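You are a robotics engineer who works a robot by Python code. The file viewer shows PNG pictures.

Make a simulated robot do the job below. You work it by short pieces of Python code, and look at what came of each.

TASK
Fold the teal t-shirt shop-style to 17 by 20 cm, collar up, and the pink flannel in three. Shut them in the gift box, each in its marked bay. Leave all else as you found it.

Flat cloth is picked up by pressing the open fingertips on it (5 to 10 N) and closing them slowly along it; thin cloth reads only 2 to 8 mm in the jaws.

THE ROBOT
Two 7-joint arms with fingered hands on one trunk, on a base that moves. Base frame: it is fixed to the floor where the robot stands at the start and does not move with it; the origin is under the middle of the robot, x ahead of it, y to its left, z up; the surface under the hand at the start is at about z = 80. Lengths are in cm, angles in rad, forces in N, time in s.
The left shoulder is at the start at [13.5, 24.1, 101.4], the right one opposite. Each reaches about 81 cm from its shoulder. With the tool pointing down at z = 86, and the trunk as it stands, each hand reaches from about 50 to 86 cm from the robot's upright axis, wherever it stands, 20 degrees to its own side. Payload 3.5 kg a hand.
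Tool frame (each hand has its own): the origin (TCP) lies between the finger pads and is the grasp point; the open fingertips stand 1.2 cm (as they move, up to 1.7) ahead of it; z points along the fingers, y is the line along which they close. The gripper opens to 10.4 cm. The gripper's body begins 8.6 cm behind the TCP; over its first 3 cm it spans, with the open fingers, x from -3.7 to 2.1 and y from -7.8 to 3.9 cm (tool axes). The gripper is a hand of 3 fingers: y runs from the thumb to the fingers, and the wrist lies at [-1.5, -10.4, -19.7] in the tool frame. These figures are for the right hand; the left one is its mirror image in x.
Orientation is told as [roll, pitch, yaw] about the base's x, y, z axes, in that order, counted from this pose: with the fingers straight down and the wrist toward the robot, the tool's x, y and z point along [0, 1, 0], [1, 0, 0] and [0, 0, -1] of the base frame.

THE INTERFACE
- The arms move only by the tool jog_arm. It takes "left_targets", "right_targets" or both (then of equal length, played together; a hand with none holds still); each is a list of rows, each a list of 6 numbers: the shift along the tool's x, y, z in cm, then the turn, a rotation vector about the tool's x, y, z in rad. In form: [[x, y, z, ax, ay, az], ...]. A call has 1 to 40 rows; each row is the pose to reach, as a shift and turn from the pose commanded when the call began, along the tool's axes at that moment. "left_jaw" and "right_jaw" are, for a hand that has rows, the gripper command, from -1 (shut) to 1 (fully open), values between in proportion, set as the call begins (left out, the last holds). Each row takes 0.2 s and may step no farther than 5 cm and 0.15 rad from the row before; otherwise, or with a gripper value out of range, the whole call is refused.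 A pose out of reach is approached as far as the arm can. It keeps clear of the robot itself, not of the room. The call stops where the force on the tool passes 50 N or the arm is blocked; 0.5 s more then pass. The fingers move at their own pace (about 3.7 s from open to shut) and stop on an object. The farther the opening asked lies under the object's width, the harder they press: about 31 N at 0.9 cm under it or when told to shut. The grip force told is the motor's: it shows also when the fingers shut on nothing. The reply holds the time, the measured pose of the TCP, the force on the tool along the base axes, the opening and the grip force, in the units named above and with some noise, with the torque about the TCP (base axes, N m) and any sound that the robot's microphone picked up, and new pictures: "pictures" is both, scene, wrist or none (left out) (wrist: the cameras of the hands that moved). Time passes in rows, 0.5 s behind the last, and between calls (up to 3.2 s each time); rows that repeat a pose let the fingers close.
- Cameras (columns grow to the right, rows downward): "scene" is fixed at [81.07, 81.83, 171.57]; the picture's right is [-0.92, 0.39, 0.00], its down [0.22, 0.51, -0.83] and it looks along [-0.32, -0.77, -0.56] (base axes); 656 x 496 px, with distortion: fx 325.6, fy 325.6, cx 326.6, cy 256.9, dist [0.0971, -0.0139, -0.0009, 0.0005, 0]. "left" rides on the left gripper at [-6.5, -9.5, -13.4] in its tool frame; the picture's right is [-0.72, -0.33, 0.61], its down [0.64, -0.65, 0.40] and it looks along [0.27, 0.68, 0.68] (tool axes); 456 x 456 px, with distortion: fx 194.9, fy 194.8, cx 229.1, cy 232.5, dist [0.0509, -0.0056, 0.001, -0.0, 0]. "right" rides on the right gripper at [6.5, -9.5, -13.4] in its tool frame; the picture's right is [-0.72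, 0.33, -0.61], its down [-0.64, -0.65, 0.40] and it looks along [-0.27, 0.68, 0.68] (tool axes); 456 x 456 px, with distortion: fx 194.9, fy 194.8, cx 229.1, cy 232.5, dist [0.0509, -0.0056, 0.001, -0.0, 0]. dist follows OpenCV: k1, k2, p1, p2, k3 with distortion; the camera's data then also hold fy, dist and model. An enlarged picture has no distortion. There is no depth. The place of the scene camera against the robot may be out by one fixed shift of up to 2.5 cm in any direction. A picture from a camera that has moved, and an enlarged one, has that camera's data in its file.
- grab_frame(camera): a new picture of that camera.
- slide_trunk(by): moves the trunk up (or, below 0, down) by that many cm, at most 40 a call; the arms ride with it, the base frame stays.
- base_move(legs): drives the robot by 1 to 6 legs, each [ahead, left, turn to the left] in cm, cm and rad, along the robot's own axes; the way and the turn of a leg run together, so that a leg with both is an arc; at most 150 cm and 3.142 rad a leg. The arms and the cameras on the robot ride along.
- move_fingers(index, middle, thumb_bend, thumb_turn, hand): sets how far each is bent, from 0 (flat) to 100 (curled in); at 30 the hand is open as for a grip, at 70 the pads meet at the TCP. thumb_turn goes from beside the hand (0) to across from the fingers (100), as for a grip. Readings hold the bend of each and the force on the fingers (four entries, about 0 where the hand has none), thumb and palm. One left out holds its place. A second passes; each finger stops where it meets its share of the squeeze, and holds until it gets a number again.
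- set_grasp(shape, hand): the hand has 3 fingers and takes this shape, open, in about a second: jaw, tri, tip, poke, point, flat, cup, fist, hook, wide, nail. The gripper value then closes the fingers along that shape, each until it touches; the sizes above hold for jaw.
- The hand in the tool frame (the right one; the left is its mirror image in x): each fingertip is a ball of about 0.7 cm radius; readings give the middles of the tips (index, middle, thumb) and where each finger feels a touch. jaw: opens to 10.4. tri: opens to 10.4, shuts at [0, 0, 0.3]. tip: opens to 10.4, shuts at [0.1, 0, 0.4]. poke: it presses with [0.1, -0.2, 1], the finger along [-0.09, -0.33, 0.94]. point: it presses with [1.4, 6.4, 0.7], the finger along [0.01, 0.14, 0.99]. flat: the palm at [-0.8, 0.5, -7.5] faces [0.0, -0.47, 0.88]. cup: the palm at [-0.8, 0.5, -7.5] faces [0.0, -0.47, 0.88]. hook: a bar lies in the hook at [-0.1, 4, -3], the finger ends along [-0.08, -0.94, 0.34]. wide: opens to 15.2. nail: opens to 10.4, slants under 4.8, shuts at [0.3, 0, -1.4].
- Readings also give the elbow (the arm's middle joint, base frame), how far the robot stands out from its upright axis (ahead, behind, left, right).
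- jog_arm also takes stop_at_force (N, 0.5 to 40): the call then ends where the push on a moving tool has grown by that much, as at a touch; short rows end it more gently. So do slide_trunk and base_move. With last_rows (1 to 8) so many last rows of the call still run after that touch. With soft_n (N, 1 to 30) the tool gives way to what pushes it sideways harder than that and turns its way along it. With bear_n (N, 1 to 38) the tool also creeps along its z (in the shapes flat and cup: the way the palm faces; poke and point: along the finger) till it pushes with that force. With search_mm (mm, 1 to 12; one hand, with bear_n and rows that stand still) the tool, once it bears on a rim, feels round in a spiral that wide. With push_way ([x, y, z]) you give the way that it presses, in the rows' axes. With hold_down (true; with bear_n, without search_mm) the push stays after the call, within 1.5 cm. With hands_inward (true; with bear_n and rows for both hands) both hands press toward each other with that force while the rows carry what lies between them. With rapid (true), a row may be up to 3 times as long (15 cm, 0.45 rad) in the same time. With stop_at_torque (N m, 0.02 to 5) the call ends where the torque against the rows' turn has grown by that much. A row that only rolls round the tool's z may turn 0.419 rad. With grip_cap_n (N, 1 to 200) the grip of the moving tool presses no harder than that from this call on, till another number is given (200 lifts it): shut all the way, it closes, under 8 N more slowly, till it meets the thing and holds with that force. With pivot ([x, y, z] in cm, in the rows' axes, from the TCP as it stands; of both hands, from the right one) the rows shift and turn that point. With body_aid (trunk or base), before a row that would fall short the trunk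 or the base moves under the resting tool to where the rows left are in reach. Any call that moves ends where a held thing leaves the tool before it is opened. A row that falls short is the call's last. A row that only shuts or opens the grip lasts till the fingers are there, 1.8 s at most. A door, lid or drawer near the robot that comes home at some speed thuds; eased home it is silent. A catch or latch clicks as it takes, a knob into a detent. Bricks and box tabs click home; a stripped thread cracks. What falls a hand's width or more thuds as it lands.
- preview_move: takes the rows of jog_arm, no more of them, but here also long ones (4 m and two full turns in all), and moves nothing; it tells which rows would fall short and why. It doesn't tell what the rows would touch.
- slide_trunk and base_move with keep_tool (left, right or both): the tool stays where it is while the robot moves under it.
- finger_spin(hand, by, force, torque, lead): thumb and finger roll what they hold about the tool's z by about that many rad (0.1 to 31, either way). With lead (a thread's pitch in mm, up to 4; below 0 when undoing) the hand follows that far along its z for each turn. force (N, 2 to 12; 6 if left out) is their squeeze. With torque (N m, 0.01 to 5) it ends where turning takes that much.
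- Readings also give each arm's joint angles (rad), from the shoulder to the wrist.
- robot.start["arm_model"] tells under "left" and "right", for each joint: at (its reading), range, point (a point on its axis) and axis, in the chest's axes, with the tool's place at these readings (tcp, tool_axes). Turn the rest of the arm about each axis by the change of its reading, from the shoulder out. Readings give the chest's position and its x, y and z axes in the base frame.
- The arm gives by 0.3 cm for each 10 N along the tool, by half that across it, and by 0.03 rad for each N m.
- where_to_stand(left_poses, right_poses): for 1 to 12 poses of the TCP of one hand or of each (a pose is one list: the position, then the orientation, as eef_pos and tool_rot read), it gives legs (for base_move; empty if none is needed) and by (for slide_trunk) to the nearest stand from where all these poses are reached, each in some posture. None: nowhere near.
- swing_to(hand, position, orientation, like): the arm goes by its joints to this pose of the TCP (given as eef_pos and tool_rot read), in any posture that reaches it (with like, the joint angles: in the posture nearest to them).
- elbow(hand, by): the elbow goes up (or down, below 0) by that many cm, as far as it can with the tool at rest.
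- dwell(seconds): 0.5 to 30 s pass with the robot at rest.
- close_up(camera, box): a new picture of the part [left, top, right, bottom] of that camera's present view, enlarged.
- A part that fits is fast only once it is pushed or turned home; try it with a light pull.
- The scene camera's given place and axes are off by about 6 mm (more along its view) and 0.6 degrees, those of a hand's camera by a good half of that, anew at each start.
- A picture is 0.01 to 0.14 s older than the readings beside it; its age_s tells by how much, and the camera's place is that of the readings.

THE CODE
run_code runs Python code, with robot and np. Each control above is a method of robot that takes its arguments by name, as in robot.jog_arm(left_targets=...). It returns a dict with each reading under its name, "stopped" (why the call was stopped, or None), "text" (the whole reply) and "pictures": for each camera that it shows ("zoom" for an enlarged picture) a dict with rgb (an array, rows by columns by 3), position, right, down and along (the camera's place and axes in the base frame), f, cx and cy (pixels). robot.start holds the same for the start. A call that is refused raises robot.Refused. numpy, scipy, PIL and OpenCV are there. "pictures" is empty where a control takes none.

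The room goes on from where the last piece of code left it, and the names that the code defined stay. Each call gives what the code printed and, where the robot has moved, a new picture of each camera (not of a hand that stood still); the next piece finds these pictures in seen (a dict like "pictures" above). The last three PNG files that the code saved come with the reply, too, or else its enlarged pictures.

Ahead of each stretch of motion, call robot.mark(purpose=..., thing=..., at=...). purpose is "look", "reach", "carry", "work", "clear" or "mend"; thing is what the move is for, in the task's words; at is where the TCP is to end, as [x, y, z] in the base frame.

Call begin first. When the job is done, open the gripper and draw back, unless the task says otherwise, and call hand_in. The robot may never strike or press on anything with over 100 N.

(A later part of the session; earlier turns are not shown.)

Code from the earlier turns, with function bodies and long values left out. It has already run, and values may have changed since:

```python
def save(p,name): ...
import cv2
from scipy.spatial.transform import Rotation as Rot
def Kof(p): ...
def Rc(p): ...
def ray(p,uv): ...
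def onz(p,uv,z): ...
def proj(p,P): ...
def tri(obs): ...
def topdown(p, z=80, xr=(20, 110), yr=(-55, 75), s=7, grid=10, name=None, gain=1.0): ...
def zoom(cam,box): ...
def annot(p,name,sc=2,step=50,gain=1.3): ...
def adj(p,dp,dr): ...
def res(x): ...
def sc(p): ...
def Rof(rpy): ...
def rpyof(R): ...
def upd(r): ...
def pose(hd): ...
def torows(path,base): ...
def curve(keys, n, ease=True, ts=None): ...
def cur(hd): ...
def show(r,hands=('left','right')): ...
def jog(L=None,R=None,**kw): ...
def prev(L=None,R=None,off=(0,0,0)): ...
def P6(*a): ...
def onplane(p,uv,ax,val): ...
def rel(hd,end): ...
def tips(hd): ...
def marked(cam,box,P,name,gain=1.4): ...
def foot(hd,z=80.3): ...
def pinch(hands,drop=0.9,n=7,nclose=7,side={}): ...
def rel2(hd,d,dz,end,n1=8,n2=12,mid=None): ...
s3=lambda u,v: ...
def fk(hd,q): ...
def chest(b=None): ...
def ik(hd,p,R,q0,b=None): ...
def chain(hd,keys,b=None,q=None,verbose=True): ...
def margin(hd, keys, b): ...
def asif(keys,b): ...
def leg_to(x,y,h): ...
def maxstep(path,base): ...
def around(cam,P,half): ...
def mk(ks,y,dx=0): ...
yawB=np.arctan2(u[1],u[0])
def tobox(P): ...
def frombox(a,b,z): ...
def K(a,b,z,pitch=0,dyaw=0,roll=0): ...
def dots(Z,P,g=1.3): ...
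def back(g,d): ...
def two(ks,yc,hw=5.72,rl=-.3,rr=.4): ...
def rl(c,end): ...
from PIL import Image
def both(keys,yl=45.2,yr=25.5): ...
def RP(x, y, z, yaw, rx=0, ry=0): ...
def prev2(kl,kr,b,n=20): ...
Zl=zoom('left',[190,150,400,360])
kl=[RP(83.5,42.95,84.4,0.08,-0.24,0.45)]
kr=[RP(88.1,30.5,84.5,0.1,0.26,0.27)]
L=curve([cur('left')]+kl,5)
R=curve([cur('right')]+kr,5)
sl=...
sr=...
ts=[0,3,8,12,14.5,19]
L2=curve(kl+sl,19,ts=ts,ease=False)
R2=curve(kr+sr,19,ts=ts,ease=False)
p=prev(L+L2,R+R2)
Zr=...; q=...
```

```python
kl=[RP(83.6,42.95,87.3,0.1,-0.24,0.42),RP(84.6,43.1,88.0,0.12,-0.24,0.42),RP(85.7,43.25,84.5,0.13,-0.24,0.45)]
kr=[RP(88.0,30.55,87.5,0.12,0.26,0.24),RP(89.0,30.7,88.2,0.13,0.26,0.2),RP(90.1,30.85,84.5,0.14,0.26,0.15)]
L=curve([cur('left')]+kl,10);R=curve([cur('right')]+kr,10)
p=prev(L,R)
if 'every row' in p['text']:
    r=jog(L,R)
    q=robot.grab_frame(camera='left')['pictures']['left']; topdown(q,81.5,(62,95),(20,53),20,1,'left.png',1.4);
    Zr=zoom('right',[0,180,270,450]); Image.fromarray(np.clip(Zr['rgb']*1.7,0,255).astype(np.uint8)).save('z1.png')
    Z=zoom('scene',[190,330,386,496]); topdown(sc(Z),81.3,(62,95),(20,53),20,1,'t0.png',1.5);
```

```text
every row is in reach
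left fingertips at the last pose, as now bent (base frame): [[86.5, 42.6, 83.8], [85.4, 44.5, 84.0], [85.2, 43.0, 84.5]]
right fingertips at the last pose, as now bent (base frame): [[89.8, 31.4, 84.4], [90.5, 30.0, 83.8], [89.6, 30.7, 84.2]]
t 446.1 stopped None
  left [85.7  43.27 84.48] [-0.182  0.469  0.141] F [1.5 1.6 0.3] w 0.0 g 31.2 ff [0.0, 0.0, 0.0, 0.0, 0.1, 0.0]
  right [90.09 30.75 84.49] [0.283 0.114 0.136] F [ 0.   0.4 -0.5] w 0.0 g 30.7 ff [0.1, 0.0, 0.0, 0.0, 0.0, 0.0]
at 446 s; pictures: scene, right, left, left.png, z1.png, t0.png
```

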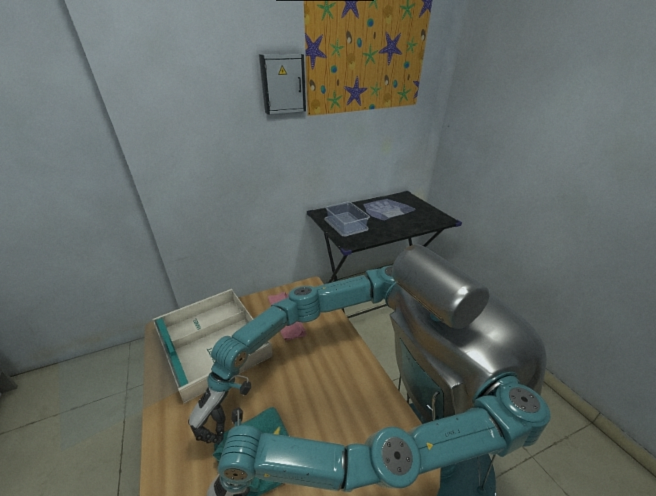

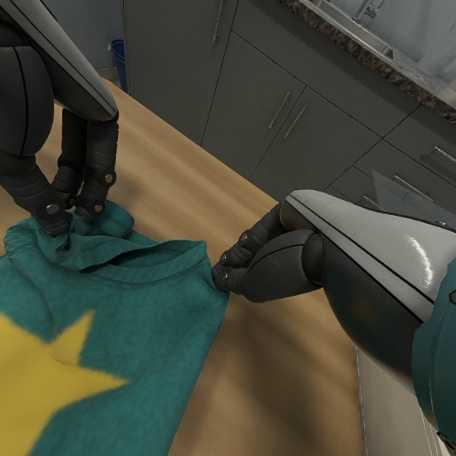

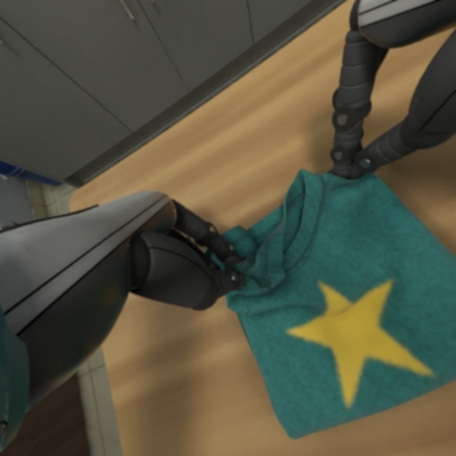

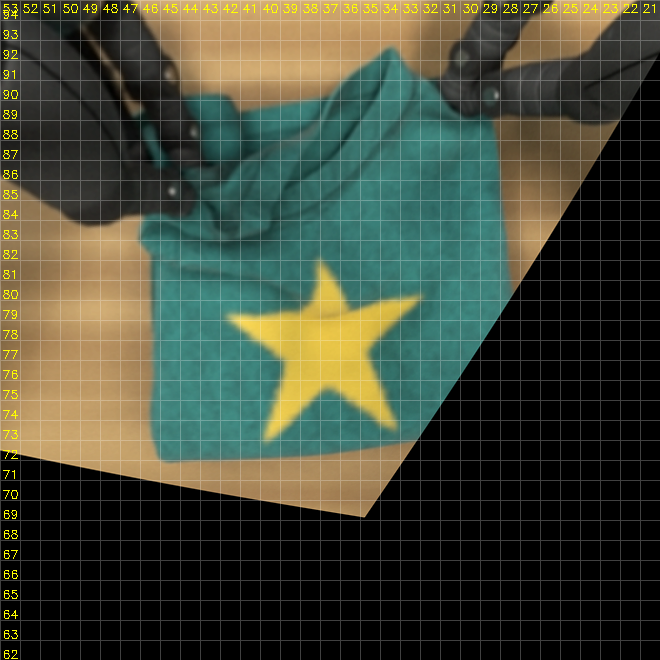

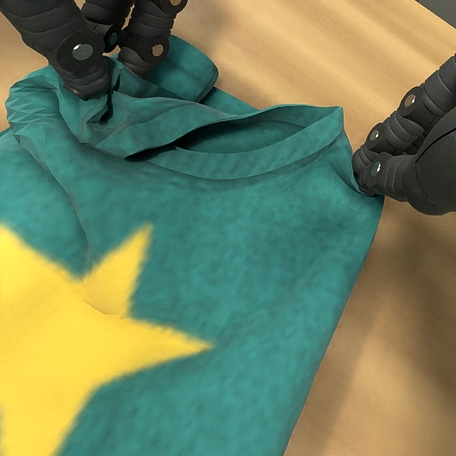

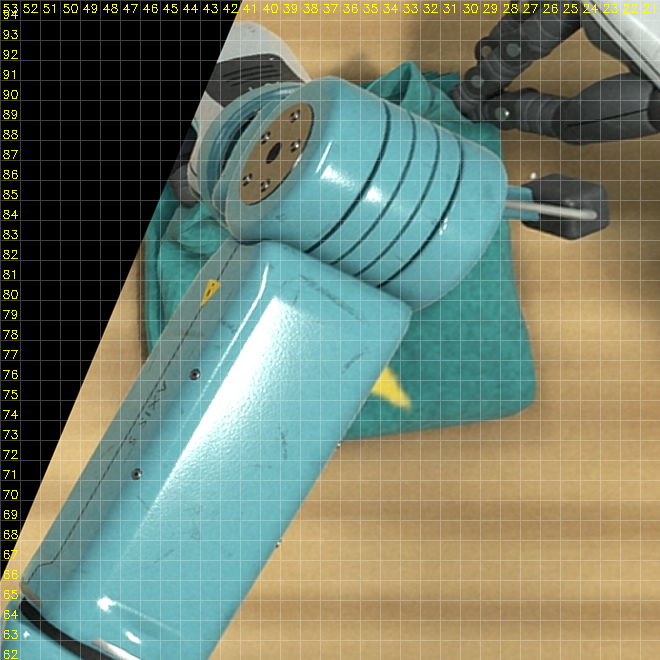

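```python
robot.mark(purpose='clear',thing='teal t-shirt shoulders',at=[86,46,93])
sl=[RP(86.2,43.3,84.3,0.13,-0.24,0.43),RP(90,43.1,84.0,0.13,-0.2,0.25),RP(94.2,43.2,84.2,0.1,-0.2,0.02),RP(94.5,44,87.3,0.05,-0.2,-0.05),RP(87,46.5,93,-0.25,-0.1,-0.05)]
sr=[RP(90.1,30.7,84.4,0.14,0.26,0.14),RP(91.0,30.3,84.6,0.14,0.25,0.08),RP(91.6,29.6,86.0,0.16,0.24,0.02),RP(91.4,29,88.5,0.22,0.22,-0.03),RP(87,28.5,93,0.45,0.1,-0.05)]
ts=[0,3,8,12,14.5,20]
L2=curve([cur('left')]+sl,20,ts=ts,ease=False);R2=curve([cur('right')]+sr,20,ts=ts,ease=False)
p=prev(L2,R2)
if 'every row' in p['text']:
    r=jog(L2,R2,left_jaw=-0.4,right_jaw=-0.4)
    for h in ('left','right'):
        q=robot.grab_frame(camera=h)['pictures'][h]; topdown(q,82,(65,98),(20,53),20,1,h+'.png',1.5)
    Z=zoom('scene',[190,380,306,496]); Image.fromarray(np.clip(Z['rgb']*1.6,0,255).astype(np.uint8)).save('z0.png')
```

```text
every row is in reach
left fingertips at the last pose, as now bent (base frame): [[87.7, 45.6, 92.7], [87.5, 47.7, 92.7], [86.5, 46.4, 92.8]]
right fingertips at the last pose, as now bent (base frame): [[86.6, 29.0, 92.7], [87.8, 27.9, 92.6], [86.6, 28.3, 92.7]]
t 450.7 stopped None
  left [87.06 46.53 92.93] [-0.087 -0.068 -0.246] F [ 0.6 -0.1 -0.3] w 3.18 g 0.1 ff [0.0, 0.1, 0.1, 0.1, 0.0, 0.0]
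  right [87.01 28.52 93.03] [ 0.063 -0.087  0.447] F [ 0.4 -0.1 -0.3] w 3.15 g 0.1 ff [0.0, 0.0, 0.0, 0.0, 0.1, 0.1]
at 451 s; pictures: scene, right, left, left.png, right.png, z0.png
```

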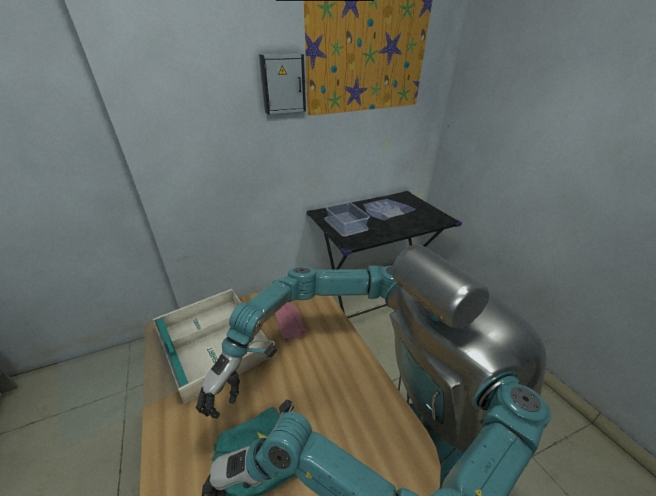

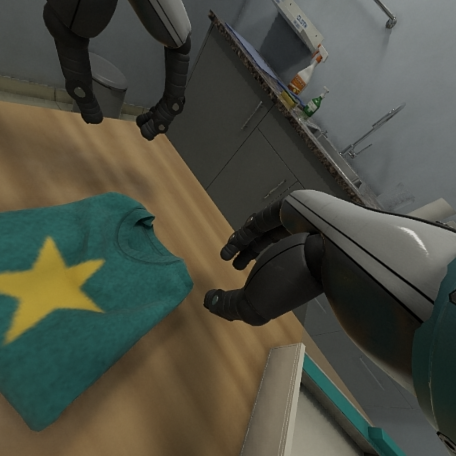

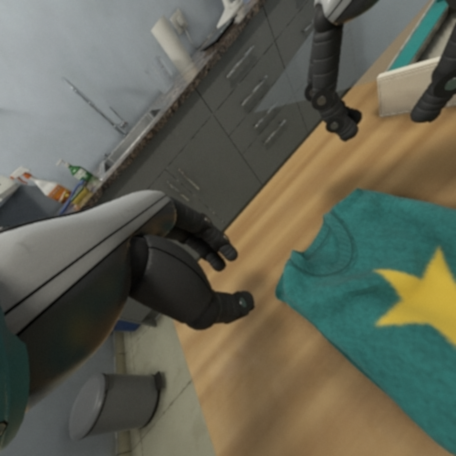

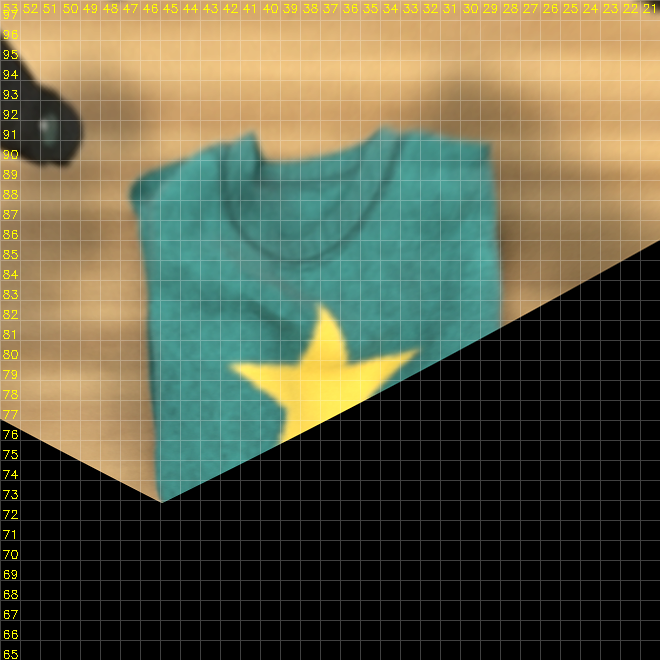

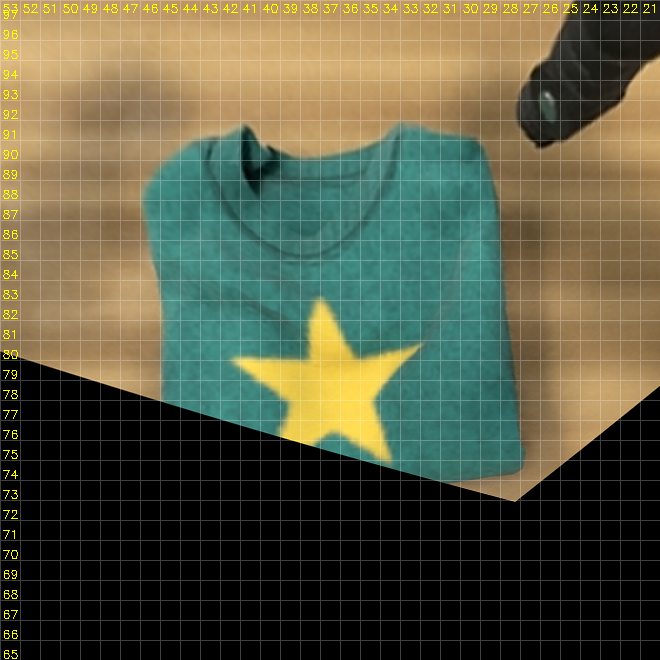

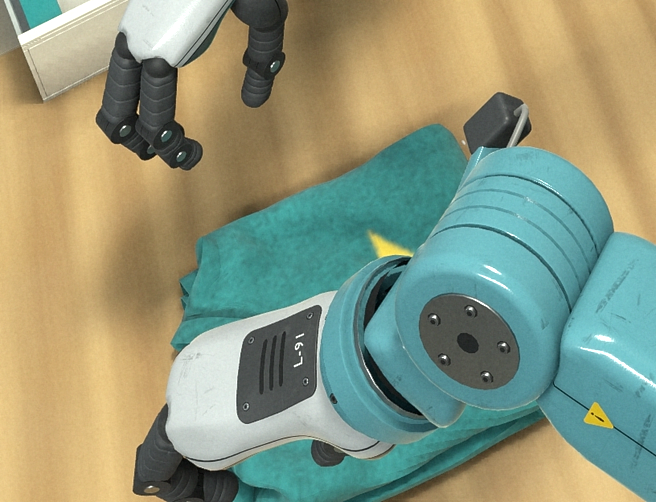

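```python
Zr=zoom('right',[0,180,260,440]); Image.fromarray(np.clip(Zr['rgb']*1.7,0,255).astype(np.uint8)).save('z1.png')
Zl=zoom('left',[216,176,456,416]); Image.fromarray(np.clip(Zl['rgb']*1.5,0,255).astype(np.uint8)).save('z2.png')
Zs=zoom('scene',[205,400,300,496]); Image.fromarray(np.clip(Zs['rgb']*1.7,0,255).astype(np.uint8)).save('z0.png')
```

```text
at 451 s; pictures: z1.png, z2.png, z0.png
```

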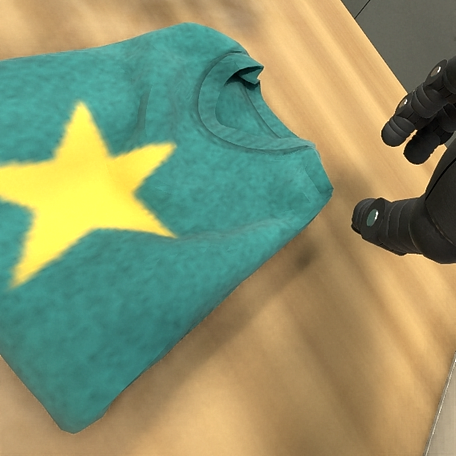

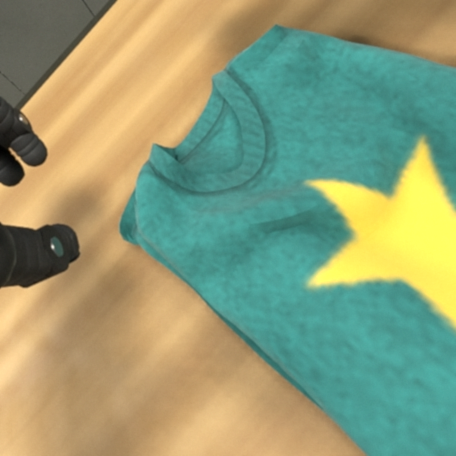

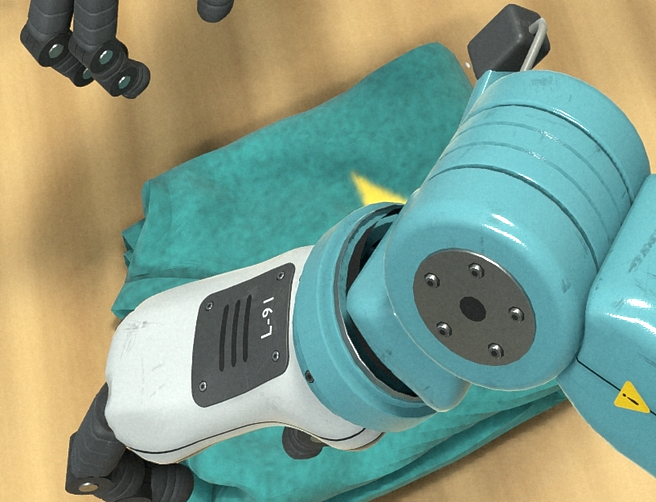

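```python
Ss=sc(Zs)
for nm,a_,b_,c_ in [('neck R',(313,146),(214,76),(114,316)),('neck L',(262,67),(155,145),None),('shoulder R',(332,190),(277,26),(146,181)),('star top',(177,145),(305,183),None),('star left',(79,101),(307,287),None),('star right',(177,238),(422,137),(351,173)),('crease R',(72,430),None,(437,43))]:
    obs=[(Zr,a_)]+([(Zl,b_)] if b_ else [])+([(Ss,c_)] if c_ else [])
    P_,e_=tri(obs); print(nm,P_,np.round(e_,2))
print('hem corner R',onz(Ss,(124,237),80.8),onz(Ss,(124,237),81.5))
print('hem L',onz(Zl,(122,235),81.5))
```

```text
neck R [92.482 33.199 80.459] [0.24 0.04 0.28]
neck L [91.104 40.369 82.428] [0.16 0.16]
shoulder R [89.883 29.21  83.236] [0.22 0.15 0.12]
star top [83.121 37.005 81.59 ] [0.23 0.23]
star left [79.864 41.513 81.799] [0.16 0.16]
star right [80.645 31.852 81.745] [0.25 0.19 0.14]
crease R [74.702 27.01  82.164] [0.16 0.16]
hem corner R [[91.347 30.086 80.8  ]] [[91.271 30.501 81.5  ]]
hem L [[88.636 46.517 81.5  ]]
at 451 s; pictures: none, as the robot has not moved
```

```python
gl=RP(88.45,44.25,82.7,0.02,-0.12,0.15); gr=RP(90.3,31.2,82.7,0.22,0.12,0.15)
hl=RP(88.7,44.25,85.3,0.02,-0.12,0.15); hr=RP(90.5,31.2,85.3,0.22,0.12,0.15)
robot.mark(purpose='reach',thing='teal t-shirt packet',at=gl[:3])
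L=curve([cur('left'),RP(88.5,44.6,88,-0.04,-0.12,0.1),hl],8);R=curve([cur('right'),RP(90,30.7,88,0.27,0.12,0.1),hr],8)
p=prev(L+curve([hl,gl],2),R+curve([hr,gr],2))
if 'every row' in p['text']:
    r=jog(L,R,left_jaw=-0.23,right_jaw=-0.23)
    for h in ('left','right'):
        Z=around(h,np.r_[cur(h)[:2],81.5],80)
        im=np.clip(Z['rgb']*1.6,0,255).astype(np.uint8)
        ft=tips(h); ft[:2,2]=80.3; ft[2,2]=82
        for a_,b_ in proj(Z,ft): cv2.circle(im,(int(a_),int(b_)),3,(255,0,0),-1)
        Image.fromarray(im).save(h+'.png'); print(tips(h))
    Z=zoom('scene',[190,380,306,496]); Image.fromarray(np.clip(Z['rgb']*1.6,0,255).astype(np.uint8)).save('z0.png')
```

```text
every row is in reach
left fingertips at the last pose, as now bent (base frame): [[90.6, 43.7, 82.1], [90.6, 45.3, 81.9], [86.0, 44.2, 82.8]]
right fingertips at the last pose, as now bent (base frame): [[92.2, 32.4, 82.1], [92.7, 30.8, 81.8], [87.9, 30.8, 82.7]]
t 452.8 stopped None
  left [88.72 44.27 85.34] [-0.115  0.154  0.017] F [0.7 1.  0.4] w 3.85 g 0.0 ff [0.0, 0.0, 0.0, 0.0, 0.1, 0.0]
  right [90.44 31.29 85.3 ] [0.157 0.119 0.227] F [ 0.4  0.2 -0.1] w 3.88 g 0.0 ff [0.1, 0.1, 0.0, 0.0, 0.0, 0.1]
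[[91.284 43.719 84.585]
 [91.266 45.306 84.378]
 [85.896 44.175 85.458]]
[[92.833 32.547 84.679]
 [93.285 30.912 84.441]
 [87.732 30.747 85.378]]
at 453 s; pictures: scene, right, left, left.png, right.png, z0.png
```

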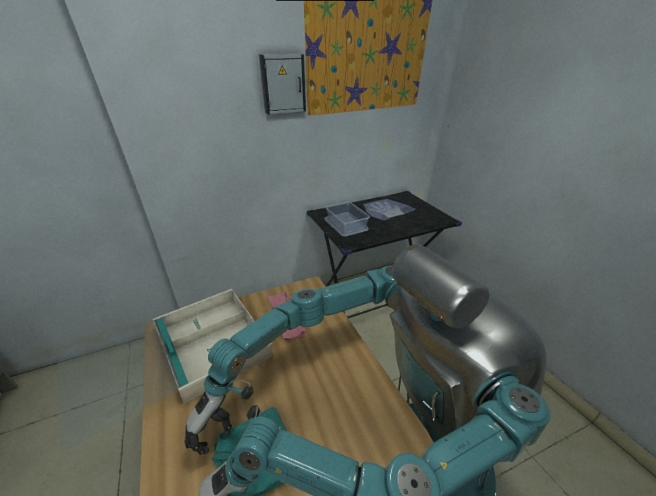

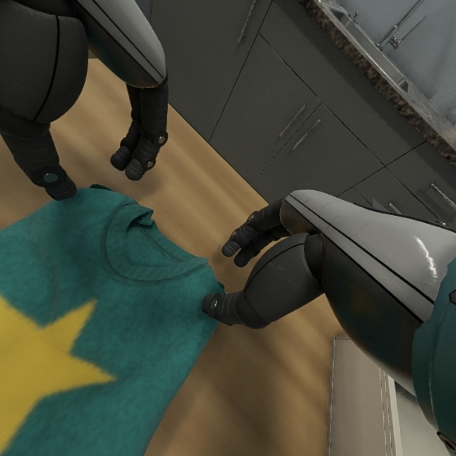

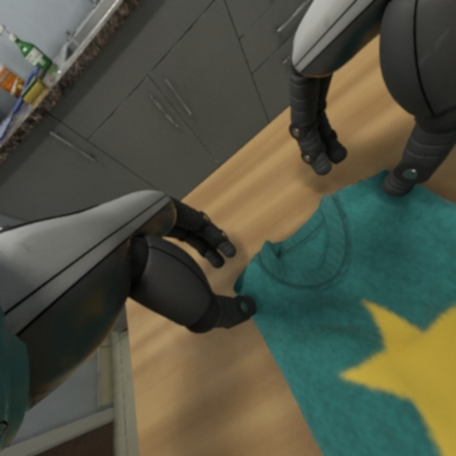

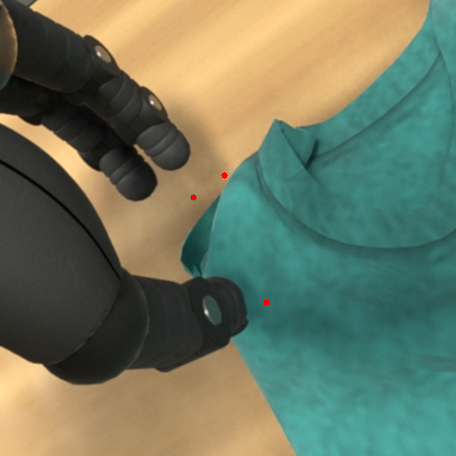

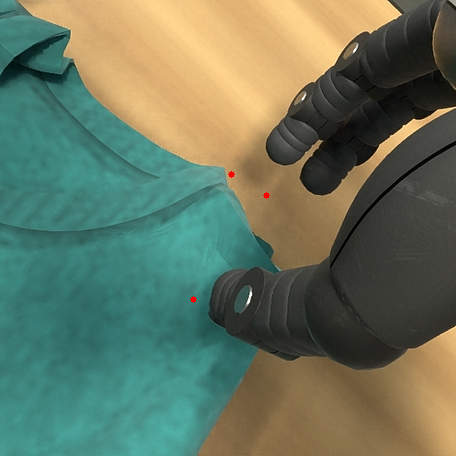

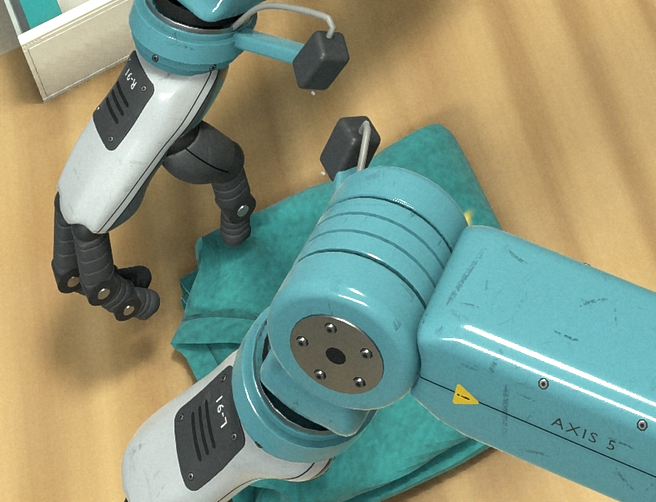

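```python
gl=RP(88.55,44.25,82.5,0.02,-0.11,0.07); gr=RP(90.2,31.15,82.5,0.22,0.11,0.09)
r=jog(curve([cur('left'),gl],4),curve([cur('right'),gr],4))
def down(h,ds):
    Rm=Rof(cur(h)[3:]); return [list(Rm.T@np.array([0,0,-d]))+[0,0,0] for d in ds]
ds=(0.35,0.65,0.8,0.8,0.8)
r=upd(robot.jog_arm(left_targets=down('left',ds),right_targets=down('right',ds),bear_n=6)); show(r); print(tips('left'),tips('right'))
for h in ('left','right'):
    Z=around(h,np.r_[cur(h)[:2],81.5],80); Image.fromarray(np.clip(Z['rgb']*1.6,0,255).astype(np.uint8)).save(h+'.png')
Z=zoom('scene',[190,410,276,496]); Image.fromarray(np.clip(Z['rgb']*1.6,0,255).astype(np.uint8)).save('z0.png')
```

```text
t 454.1 stopped None
  left [88.45 44.21 82.53] [-0.106  0.07   0.019] F [0.5 0.5 0.2] w 3.88 g 0.0 ff [0.1, 0.0, 0.1, 0.0, 0.0, 0.0]
  right [90.22 31.16 82.52] [0.124 0.066 0.213] F [ 0.3  0.7 -0.3] w 3.88 g 0.0 ff [0.0, 0.0, 0.0, 0.1, 0.1, 0.0]
t 455.3 stopped None
  left [88.45 44.19 81.48] [-0.108  0.068  0.019] F [1.  1.3 6.9] w 4.03 g 0.1 ff [0.0, 1.7, 0.1, 0.1, 0.1, 0.0]
  right [90.16 31.16 81.61] [0.124 0.068 0.215] F [ 0.5 -0.4  7.3] w 3.95 g 0.0 ff [0.0, 0.1, 0.0, 0.1, 0.1, 0.0]
[[91.07  43.648 80.943]
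 [91.067 45.236 80.749]
 [85.626 44.092 81.355]] [[92.596 32.384 81.1  ]
 [93.046 30.74  80.922]
 [87.447 30.641 81.544]]
at 455 s; pictures: scene, right, left, left.png, right.png, z0.png
```

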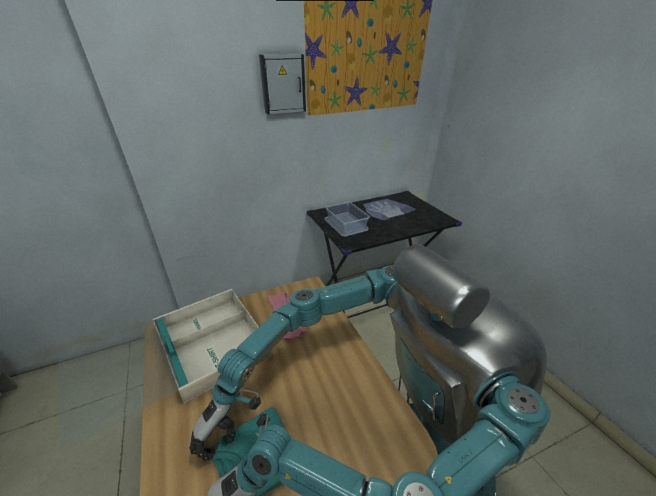

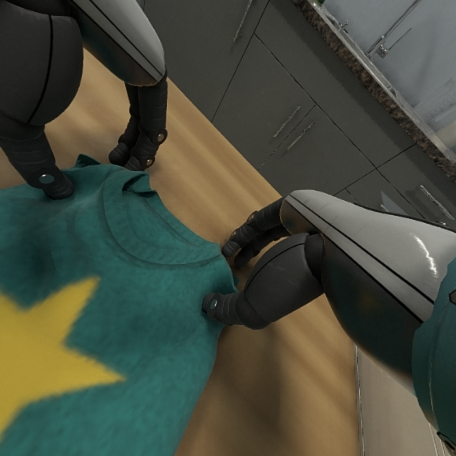

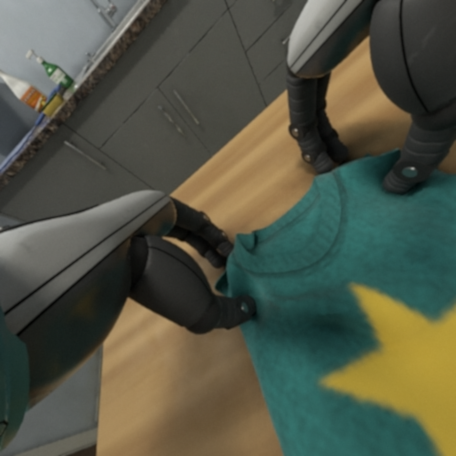

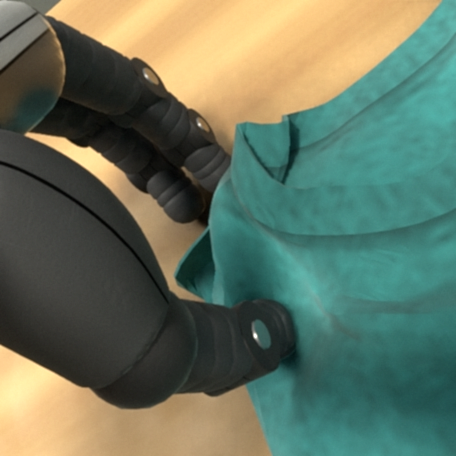

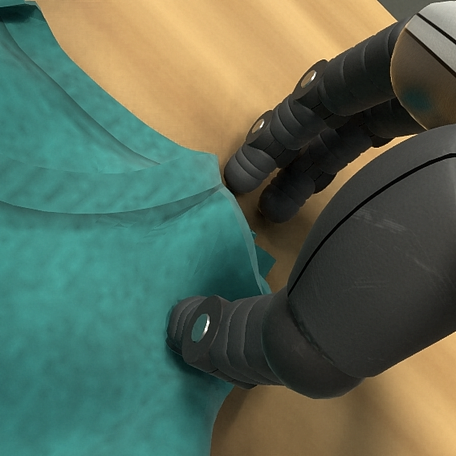

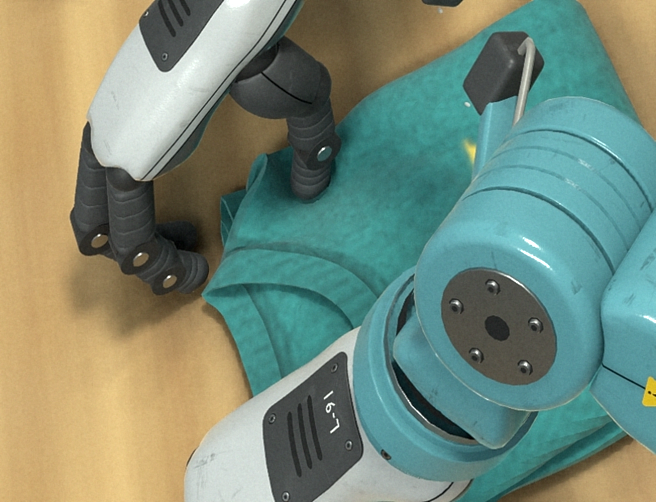

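```python
def closerows(h,d,n=11,m=7,dp=0.12):
    Rm=Rof(cur(h)[3:]); yh=Rm[:,1].copy(); yh[2]=0; yh/=np.linalg.norm(yh)
    return [list(Rm.T@(yh*d*min(1,i/m)))+[dp*min(1,i/m),0,0] for i in range(1,n+1)]
r=upd(robot.jog_arm(left_targets=closerows('left',-1.6),right_targets=closerows('right',-1.6),bear_n=5,left_jaw=-1,right_jaw=-1)); show(r); print(tips('left'),tips('right'),r['left_fingertips'],r['right_fingertips'])
for h in ('left','right'):
    Z=around(h,np.r_[cur(h)[:2],81.5],90); Image.fromarray(np.clip(Z['rgb']*1.6,0,255).astype(np.uint8)).save(h+'.png')
Z=zoom('scene',[190,410,276,496]); Image.fromarray(np.clip(Z['rgb']*1.6,0,255).astype(np.uint8)).save('z0.png')
```

```text
t 458.1 stopped None
  left [86.83 44.12 81.58] [-0.115  0.192  0.007] F [0.3 0.5 5.3] w 0.0 g 31.9 ff [0.0, 0.0, 0.0, 0.0, 0.0, 0.1]
  right [88.61 30.92 81.63] [0.126 0.185 0.23 ] F [0.2 1.2 3.7] w 0.0 g 30.6 ff [0.0, 0.0, 0.0, 0.0, 0.0, 0.0]
[[87.198 43.412 81.193]
 [86.956 45.122 81.057]
 [85.47  44.019 81.394]] [[88.584 31.603 81.241]
 [89.012 30.146 81.091]
 [87.227 30.626 81.58 ]] [[-0.67, 0.43, 0.39], [1.05, 0.23, 0.37], [-0.04, -1.3, 0.45]] [[0.62, 0.2, 0.44], [-0.9, 0.31, 0.38], [-0.01, -1.38, 0.31]]
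at 459 s; pictures: scene, right, left, left.png, right.png, z0.png
```

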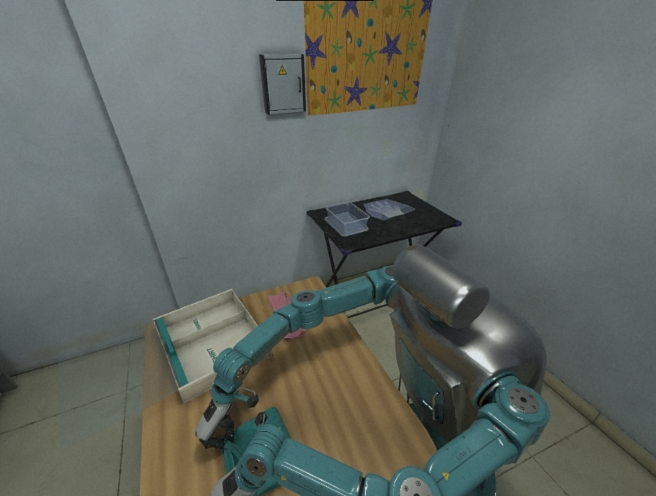

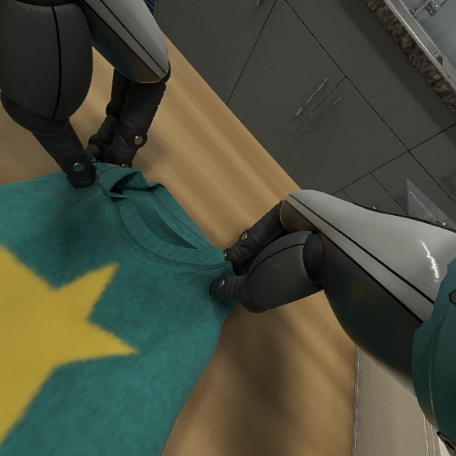

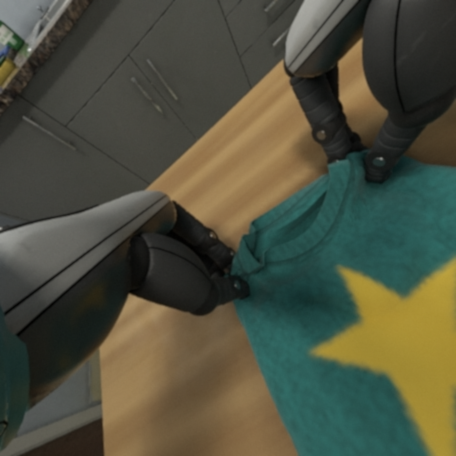

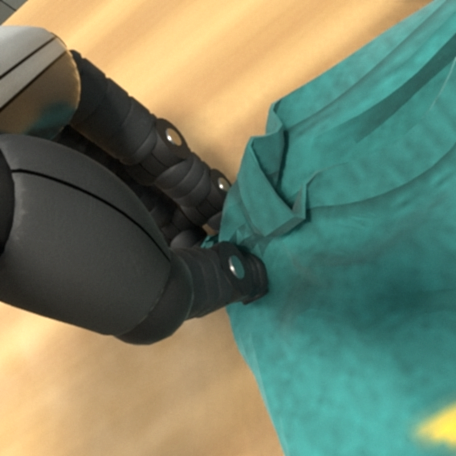

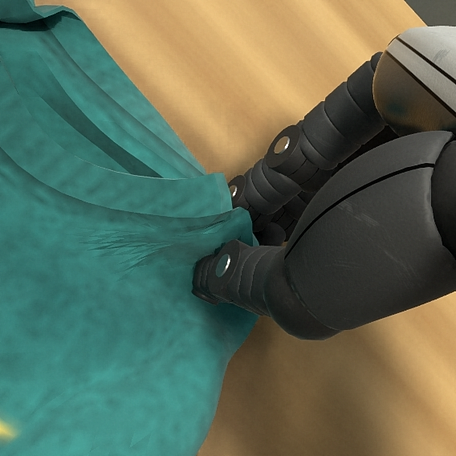

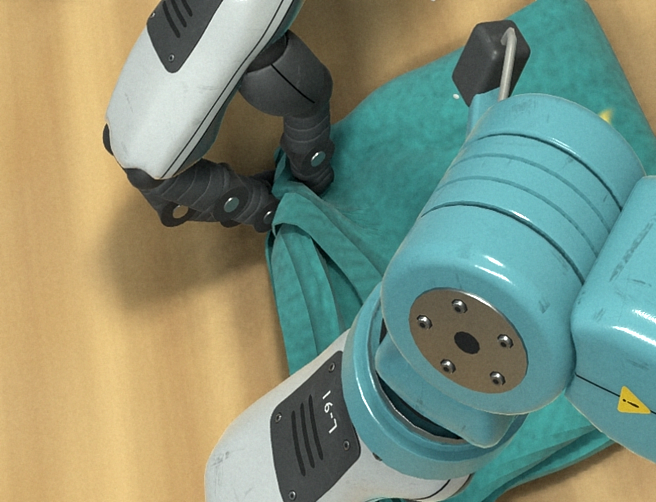

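```python
robot.mark(purpose='carry',thing='teal t-shirt packet',at=list(frombox(18.7,11,83)))
cl,cr=cur('left'),cur('right')
L=curve([cl,cl+[-0.2,0.05,2.5,0,-0.02,0],cl+[-1.0,0.05,6,0,-0.06,0]],7);R=curve([cr,cr+[-0.2,-0.05,2.5,0,-0.02,0],cr+[-1.0,-0.25,6,0,-0.06,0]],7)
r=jog(L,R); print(r['left_fingertips'],r['right_fingertips'])
Z=zoom('scene',[190,390,296,496]); Image.fromarray(np.clip(Z['rgb']*1.6,0,255).astype(np.uint8)).save('z0.png')
```

```text
t 460.6 stopped None
  left [85.85 44.16 87.26] [-0.112  0.136  0.007] F [ 1.   0.6 -0.7] w 0.0 g 30.8 ff [0.0, 0.0, 0.1, 0.0, 0.0, 0.1]
  right [87.6  30.6  87.37] [0.126 0.127 0.23 ] F [ 0.5  0.5 -0.7] w 0.0 g 30.9 ff [0.0, 0.1, 0.0, 0.0, 0.0, 0.0]
[[-0.54, 0.37, 0.48], [1.05, 0.09, 0.3], [-0.16, -1.23, 0.42]] [[0.69, 0.24, 0.36], [-0.99, 0.41, 0.37], [-0.05, -1.33, 0.41]]
at 461 s; pictures: scene, right, left, z0.png
```

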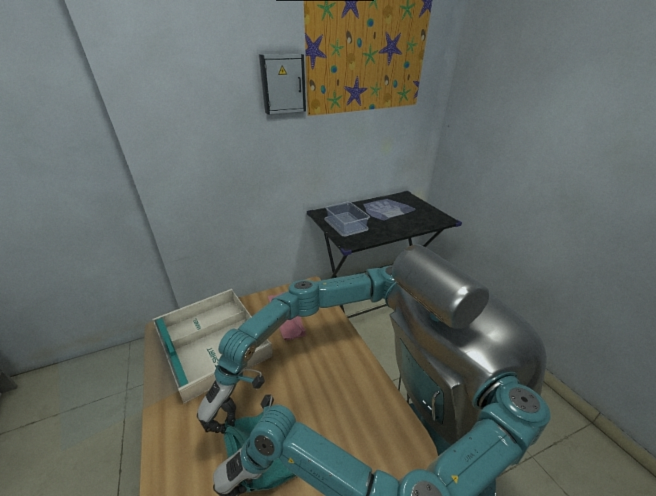

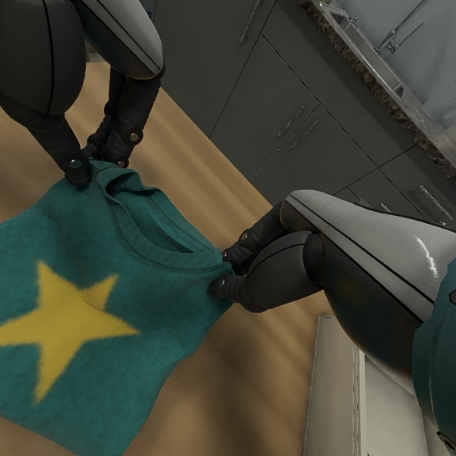

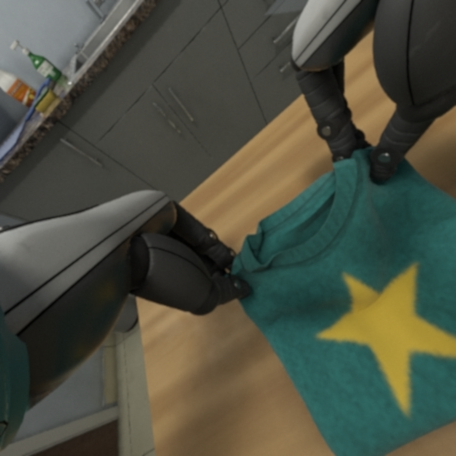

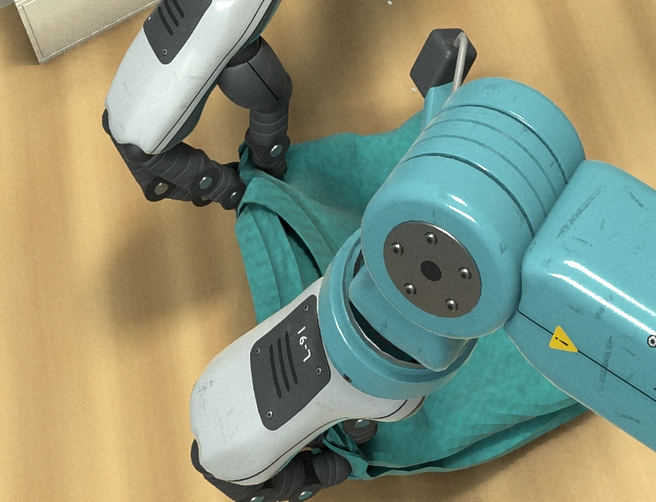

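```python
def pair(cx,cy,z,psi,th,half=6.83,ro=0.11,yw=0.11):
    out=[]
    for s in (1,-1):
        M=Rot.from_euler('z',psi).as_matrix()@Rot.from_euler('y',th).as_matrix()@Rot.from_euler('x',-s*ro).as_matrix()@Rot.from_euler('z',-s*yw).as_matrix()
        out.append([cx-s*half*np.sin(psi),cy+s*half*np.cos(psi),z]+list(Rot.from_matrix(M).as_euler('xyz')))
    return out
def paircurve(ks,n,**kw):
    return curve([cur('left')]+[k[0] for k in ks],n,**kw),curve([cur('right')]+[k[1] for k in ks],n,**kw)
ks=[pair(83.5,37,93.5,0.13,0.08),pair(77.5,35.6,99.3,0.15,0.02),pair(68,32.5,102.5,0.19,0.0)]
L,R=paircurve(ks,18,ts=[0,1,2.2,3.6])
p=prev(L,R)
if 'every row' in p['text']:
    r=jog(L,R); print(r['left_fingertips'],r['right_fingertips'])
    Z=zoom('scene',[240,340,370,470]); Image.fromarray(np.clip(Z['rgb']*1.6,0,255).astype(np.uint8)).save('z0.png')
```

```text
every row is in reach
left fingertips at the last pose, as now bent (base frame): [[67.1, 38.6, 101.9], [66.6, 40.2, 101.8], [65.3, 38.9, 101.9]]
right fingertips at the last pose, as now bent (base frame): [[69.2, 26.5, 102.1], [69.9, 24.9, 101.9], [68.0, 25.4, 102.0]]
t 464.8 stopped None
  left [ 66.58  39.14 102.37] [-0.11  -0.019  0.075] F [ 0.4  0.2 -0.5] w 0.0 g 31.2 ff [0.1, 0.1, 0.0, 0.0, 0.0, 0.0]
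  right [ 69.23  25.68 102.39] [ 0.106 -0.017  0.302] F [-0.1  0.3 -0.8] w 0.0 g 31.4 ff [0.0, 0.0, 0.1, 0.0, 0.0, 0.1]
[[-0.54, 0.37, 0.48], [1.05, 0.09, 0.3], [-0.03, -1.26, 0.44]] [[0.53, 0.27, 0.36], [-1.22, 0.29, 0.38], [-0.11, -1.3, 0.4]]
at 465 s; pictures: scene, right, left, z0.png
```

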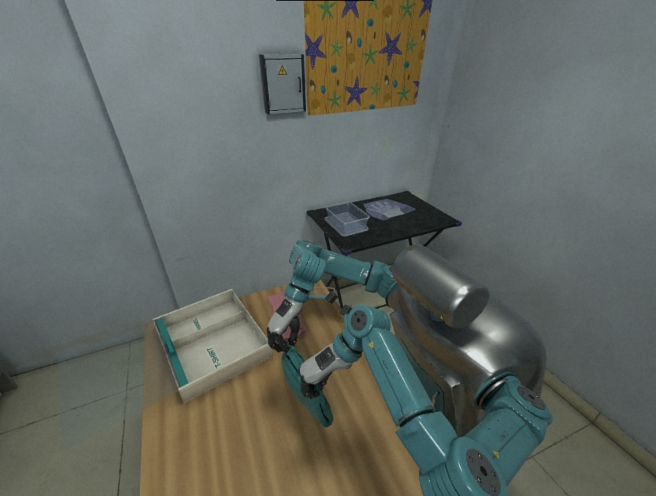

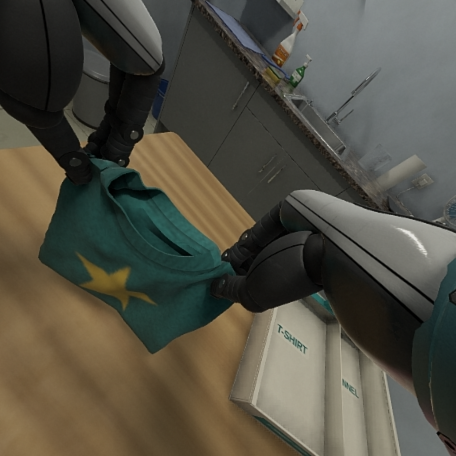

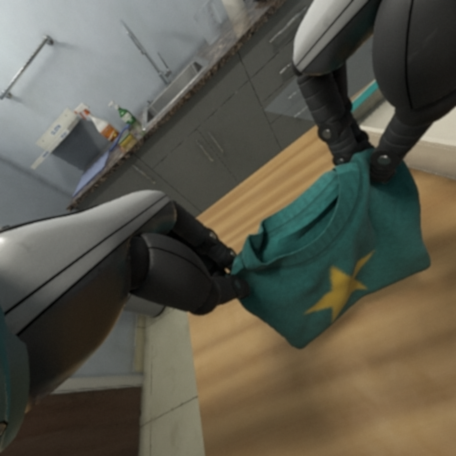

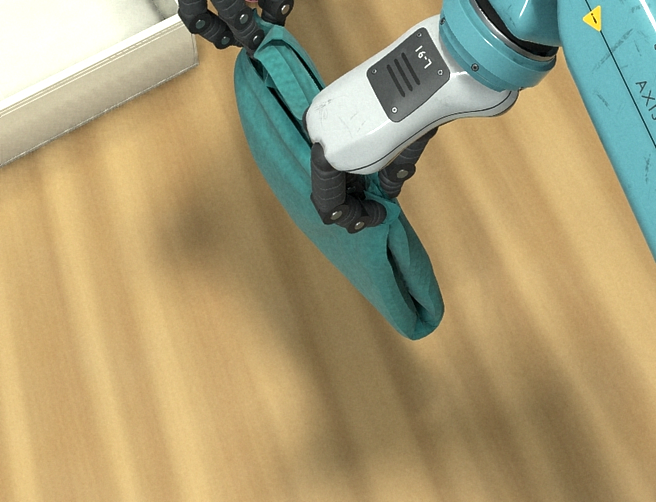

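```python
S=sc(Z); pl=seen['left']; pr=seen['right']
print('bottom L',tri([(S,(420,338)),(pl,(302,348)),(pr,(40,258))]))
print('bottom R',tri([(pl,(430,267)),(pr,(153,352))]))
def pairB(a,b,z,th,**kw):
    c=frombox(a,b,z); return pair(c[0],c[1],z,yawB,th,**kw)
lay=[pairB(-1.5,11,99.5,0.0),pairB(4,11,97.5,0.03),pairB(10,11,94,0.06),pairB(14.5,11,89.3,0.08),pairB(17.5,11,85.5,0.1),pairB(18.8,11,83.0,0.1)]
for b in [(15.0,-0.5,0.03),(16.0,-0.5,0.03)]:
    print(b); prev2([k[0] for k in lay[-2:]],[k[1] for k in lay[-2:]],b,n=30)
# check the box position again
Zs=zoom('scene',[140,280,290,410]); Sb=sc(Zs)
im=np.clip(Zs['rgb']*1.3,0,255).astype(np.uint8)
for a_,b_ in proj(Sb,np.array([frombox(a,b,86.25) for a,b in [(0,0),(28.7,0),(0,34.2),(28.7,34.2)]]+[frombox(a,21.7,84.2) for a in (0.5,20)])): cv2.circle(im,(int(a_),int(b_)),3,(255,0,0),-1)
Image.fromarray(im).save('z0.png')
```

```text
bottom L (array([62.706, 40.236, 85.866]), [0.6715565340340737, 0.43585379186833734, 0.287603209376183])
bottom R (array([64.754, 22.901, 86.109]), [0.19540627883859282, 0.19540627883857045])
(15.0, -0.5, 0.03)
    ['every row is in reach']
(16.0, -0.5, 0.03)
    ['every row is in reach']
at 466 s; pictures: scene, z0.png
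```

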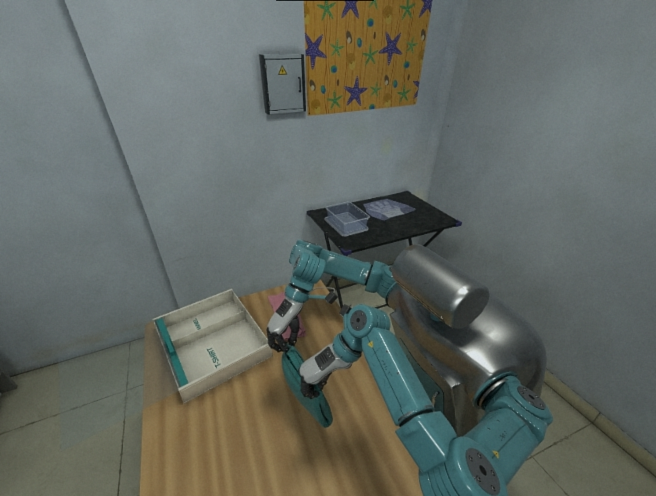

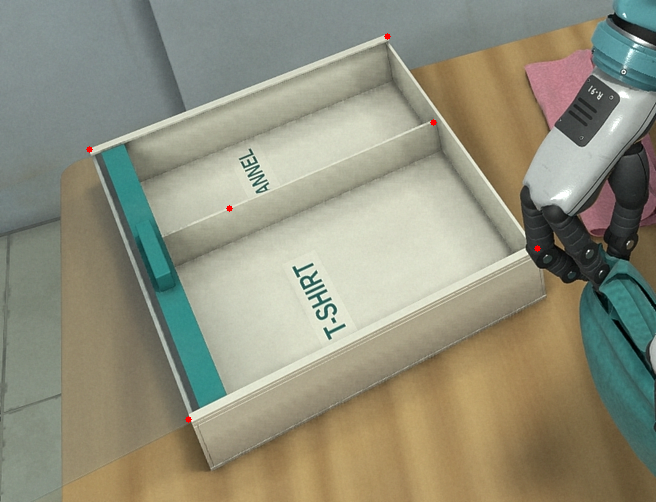

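```python
r=upd(robot.base_move(legs=[leg_to(16.0,-0.9,0.03)])); print(r['robot x, y, heading'],r['stopped'],cur('left'),cur('right'),r['left_grasp_force'],r['right_grasp_force'])
print(tobox(cur('left')[:3]),tobox(cur('right')[:3]))
Zs=zoom('scene',[170,260,330,410]); Image.fromarray(np.clip(Zs['rgb']*1.4,0,255).astype(np.uint8)).save('z0.png')
for h in ('left','right'):
    q=robot.grab_frame(camera=h)['pictures'][h]
    im=np.clip(q['rgb']*1.3,0,255).astype(np.uint8).copy()
    for a_,b_ in proj(q,np.array([frombox(a,b,86.25) for a,b in [(0,0),(28.7,0),(0,34.2),(28.7,34.2)]]+[frombox(a,21.7,84.2) for a in (0.5,20)])): cv2.circle(im,(int(a_),int(b_)),2,(255,0,0),-1)
    Image.fromarray(im).resize((684,684)).save(h+'.png')
```

```text
[16.24, -0.33, 0.029] None [ 67.73    4.45  102.35   -0.11   -0.017   0.107] [ 70.66   -8.91  102.34    0.106  -0.014   0.325] 30.5 31.4
[ -3.318   2.792 102.35 ] [ -3.242  16.469 102.34 ]
at 469 s; pictures: scene, right, left, z0.png, left.png, right.png
```

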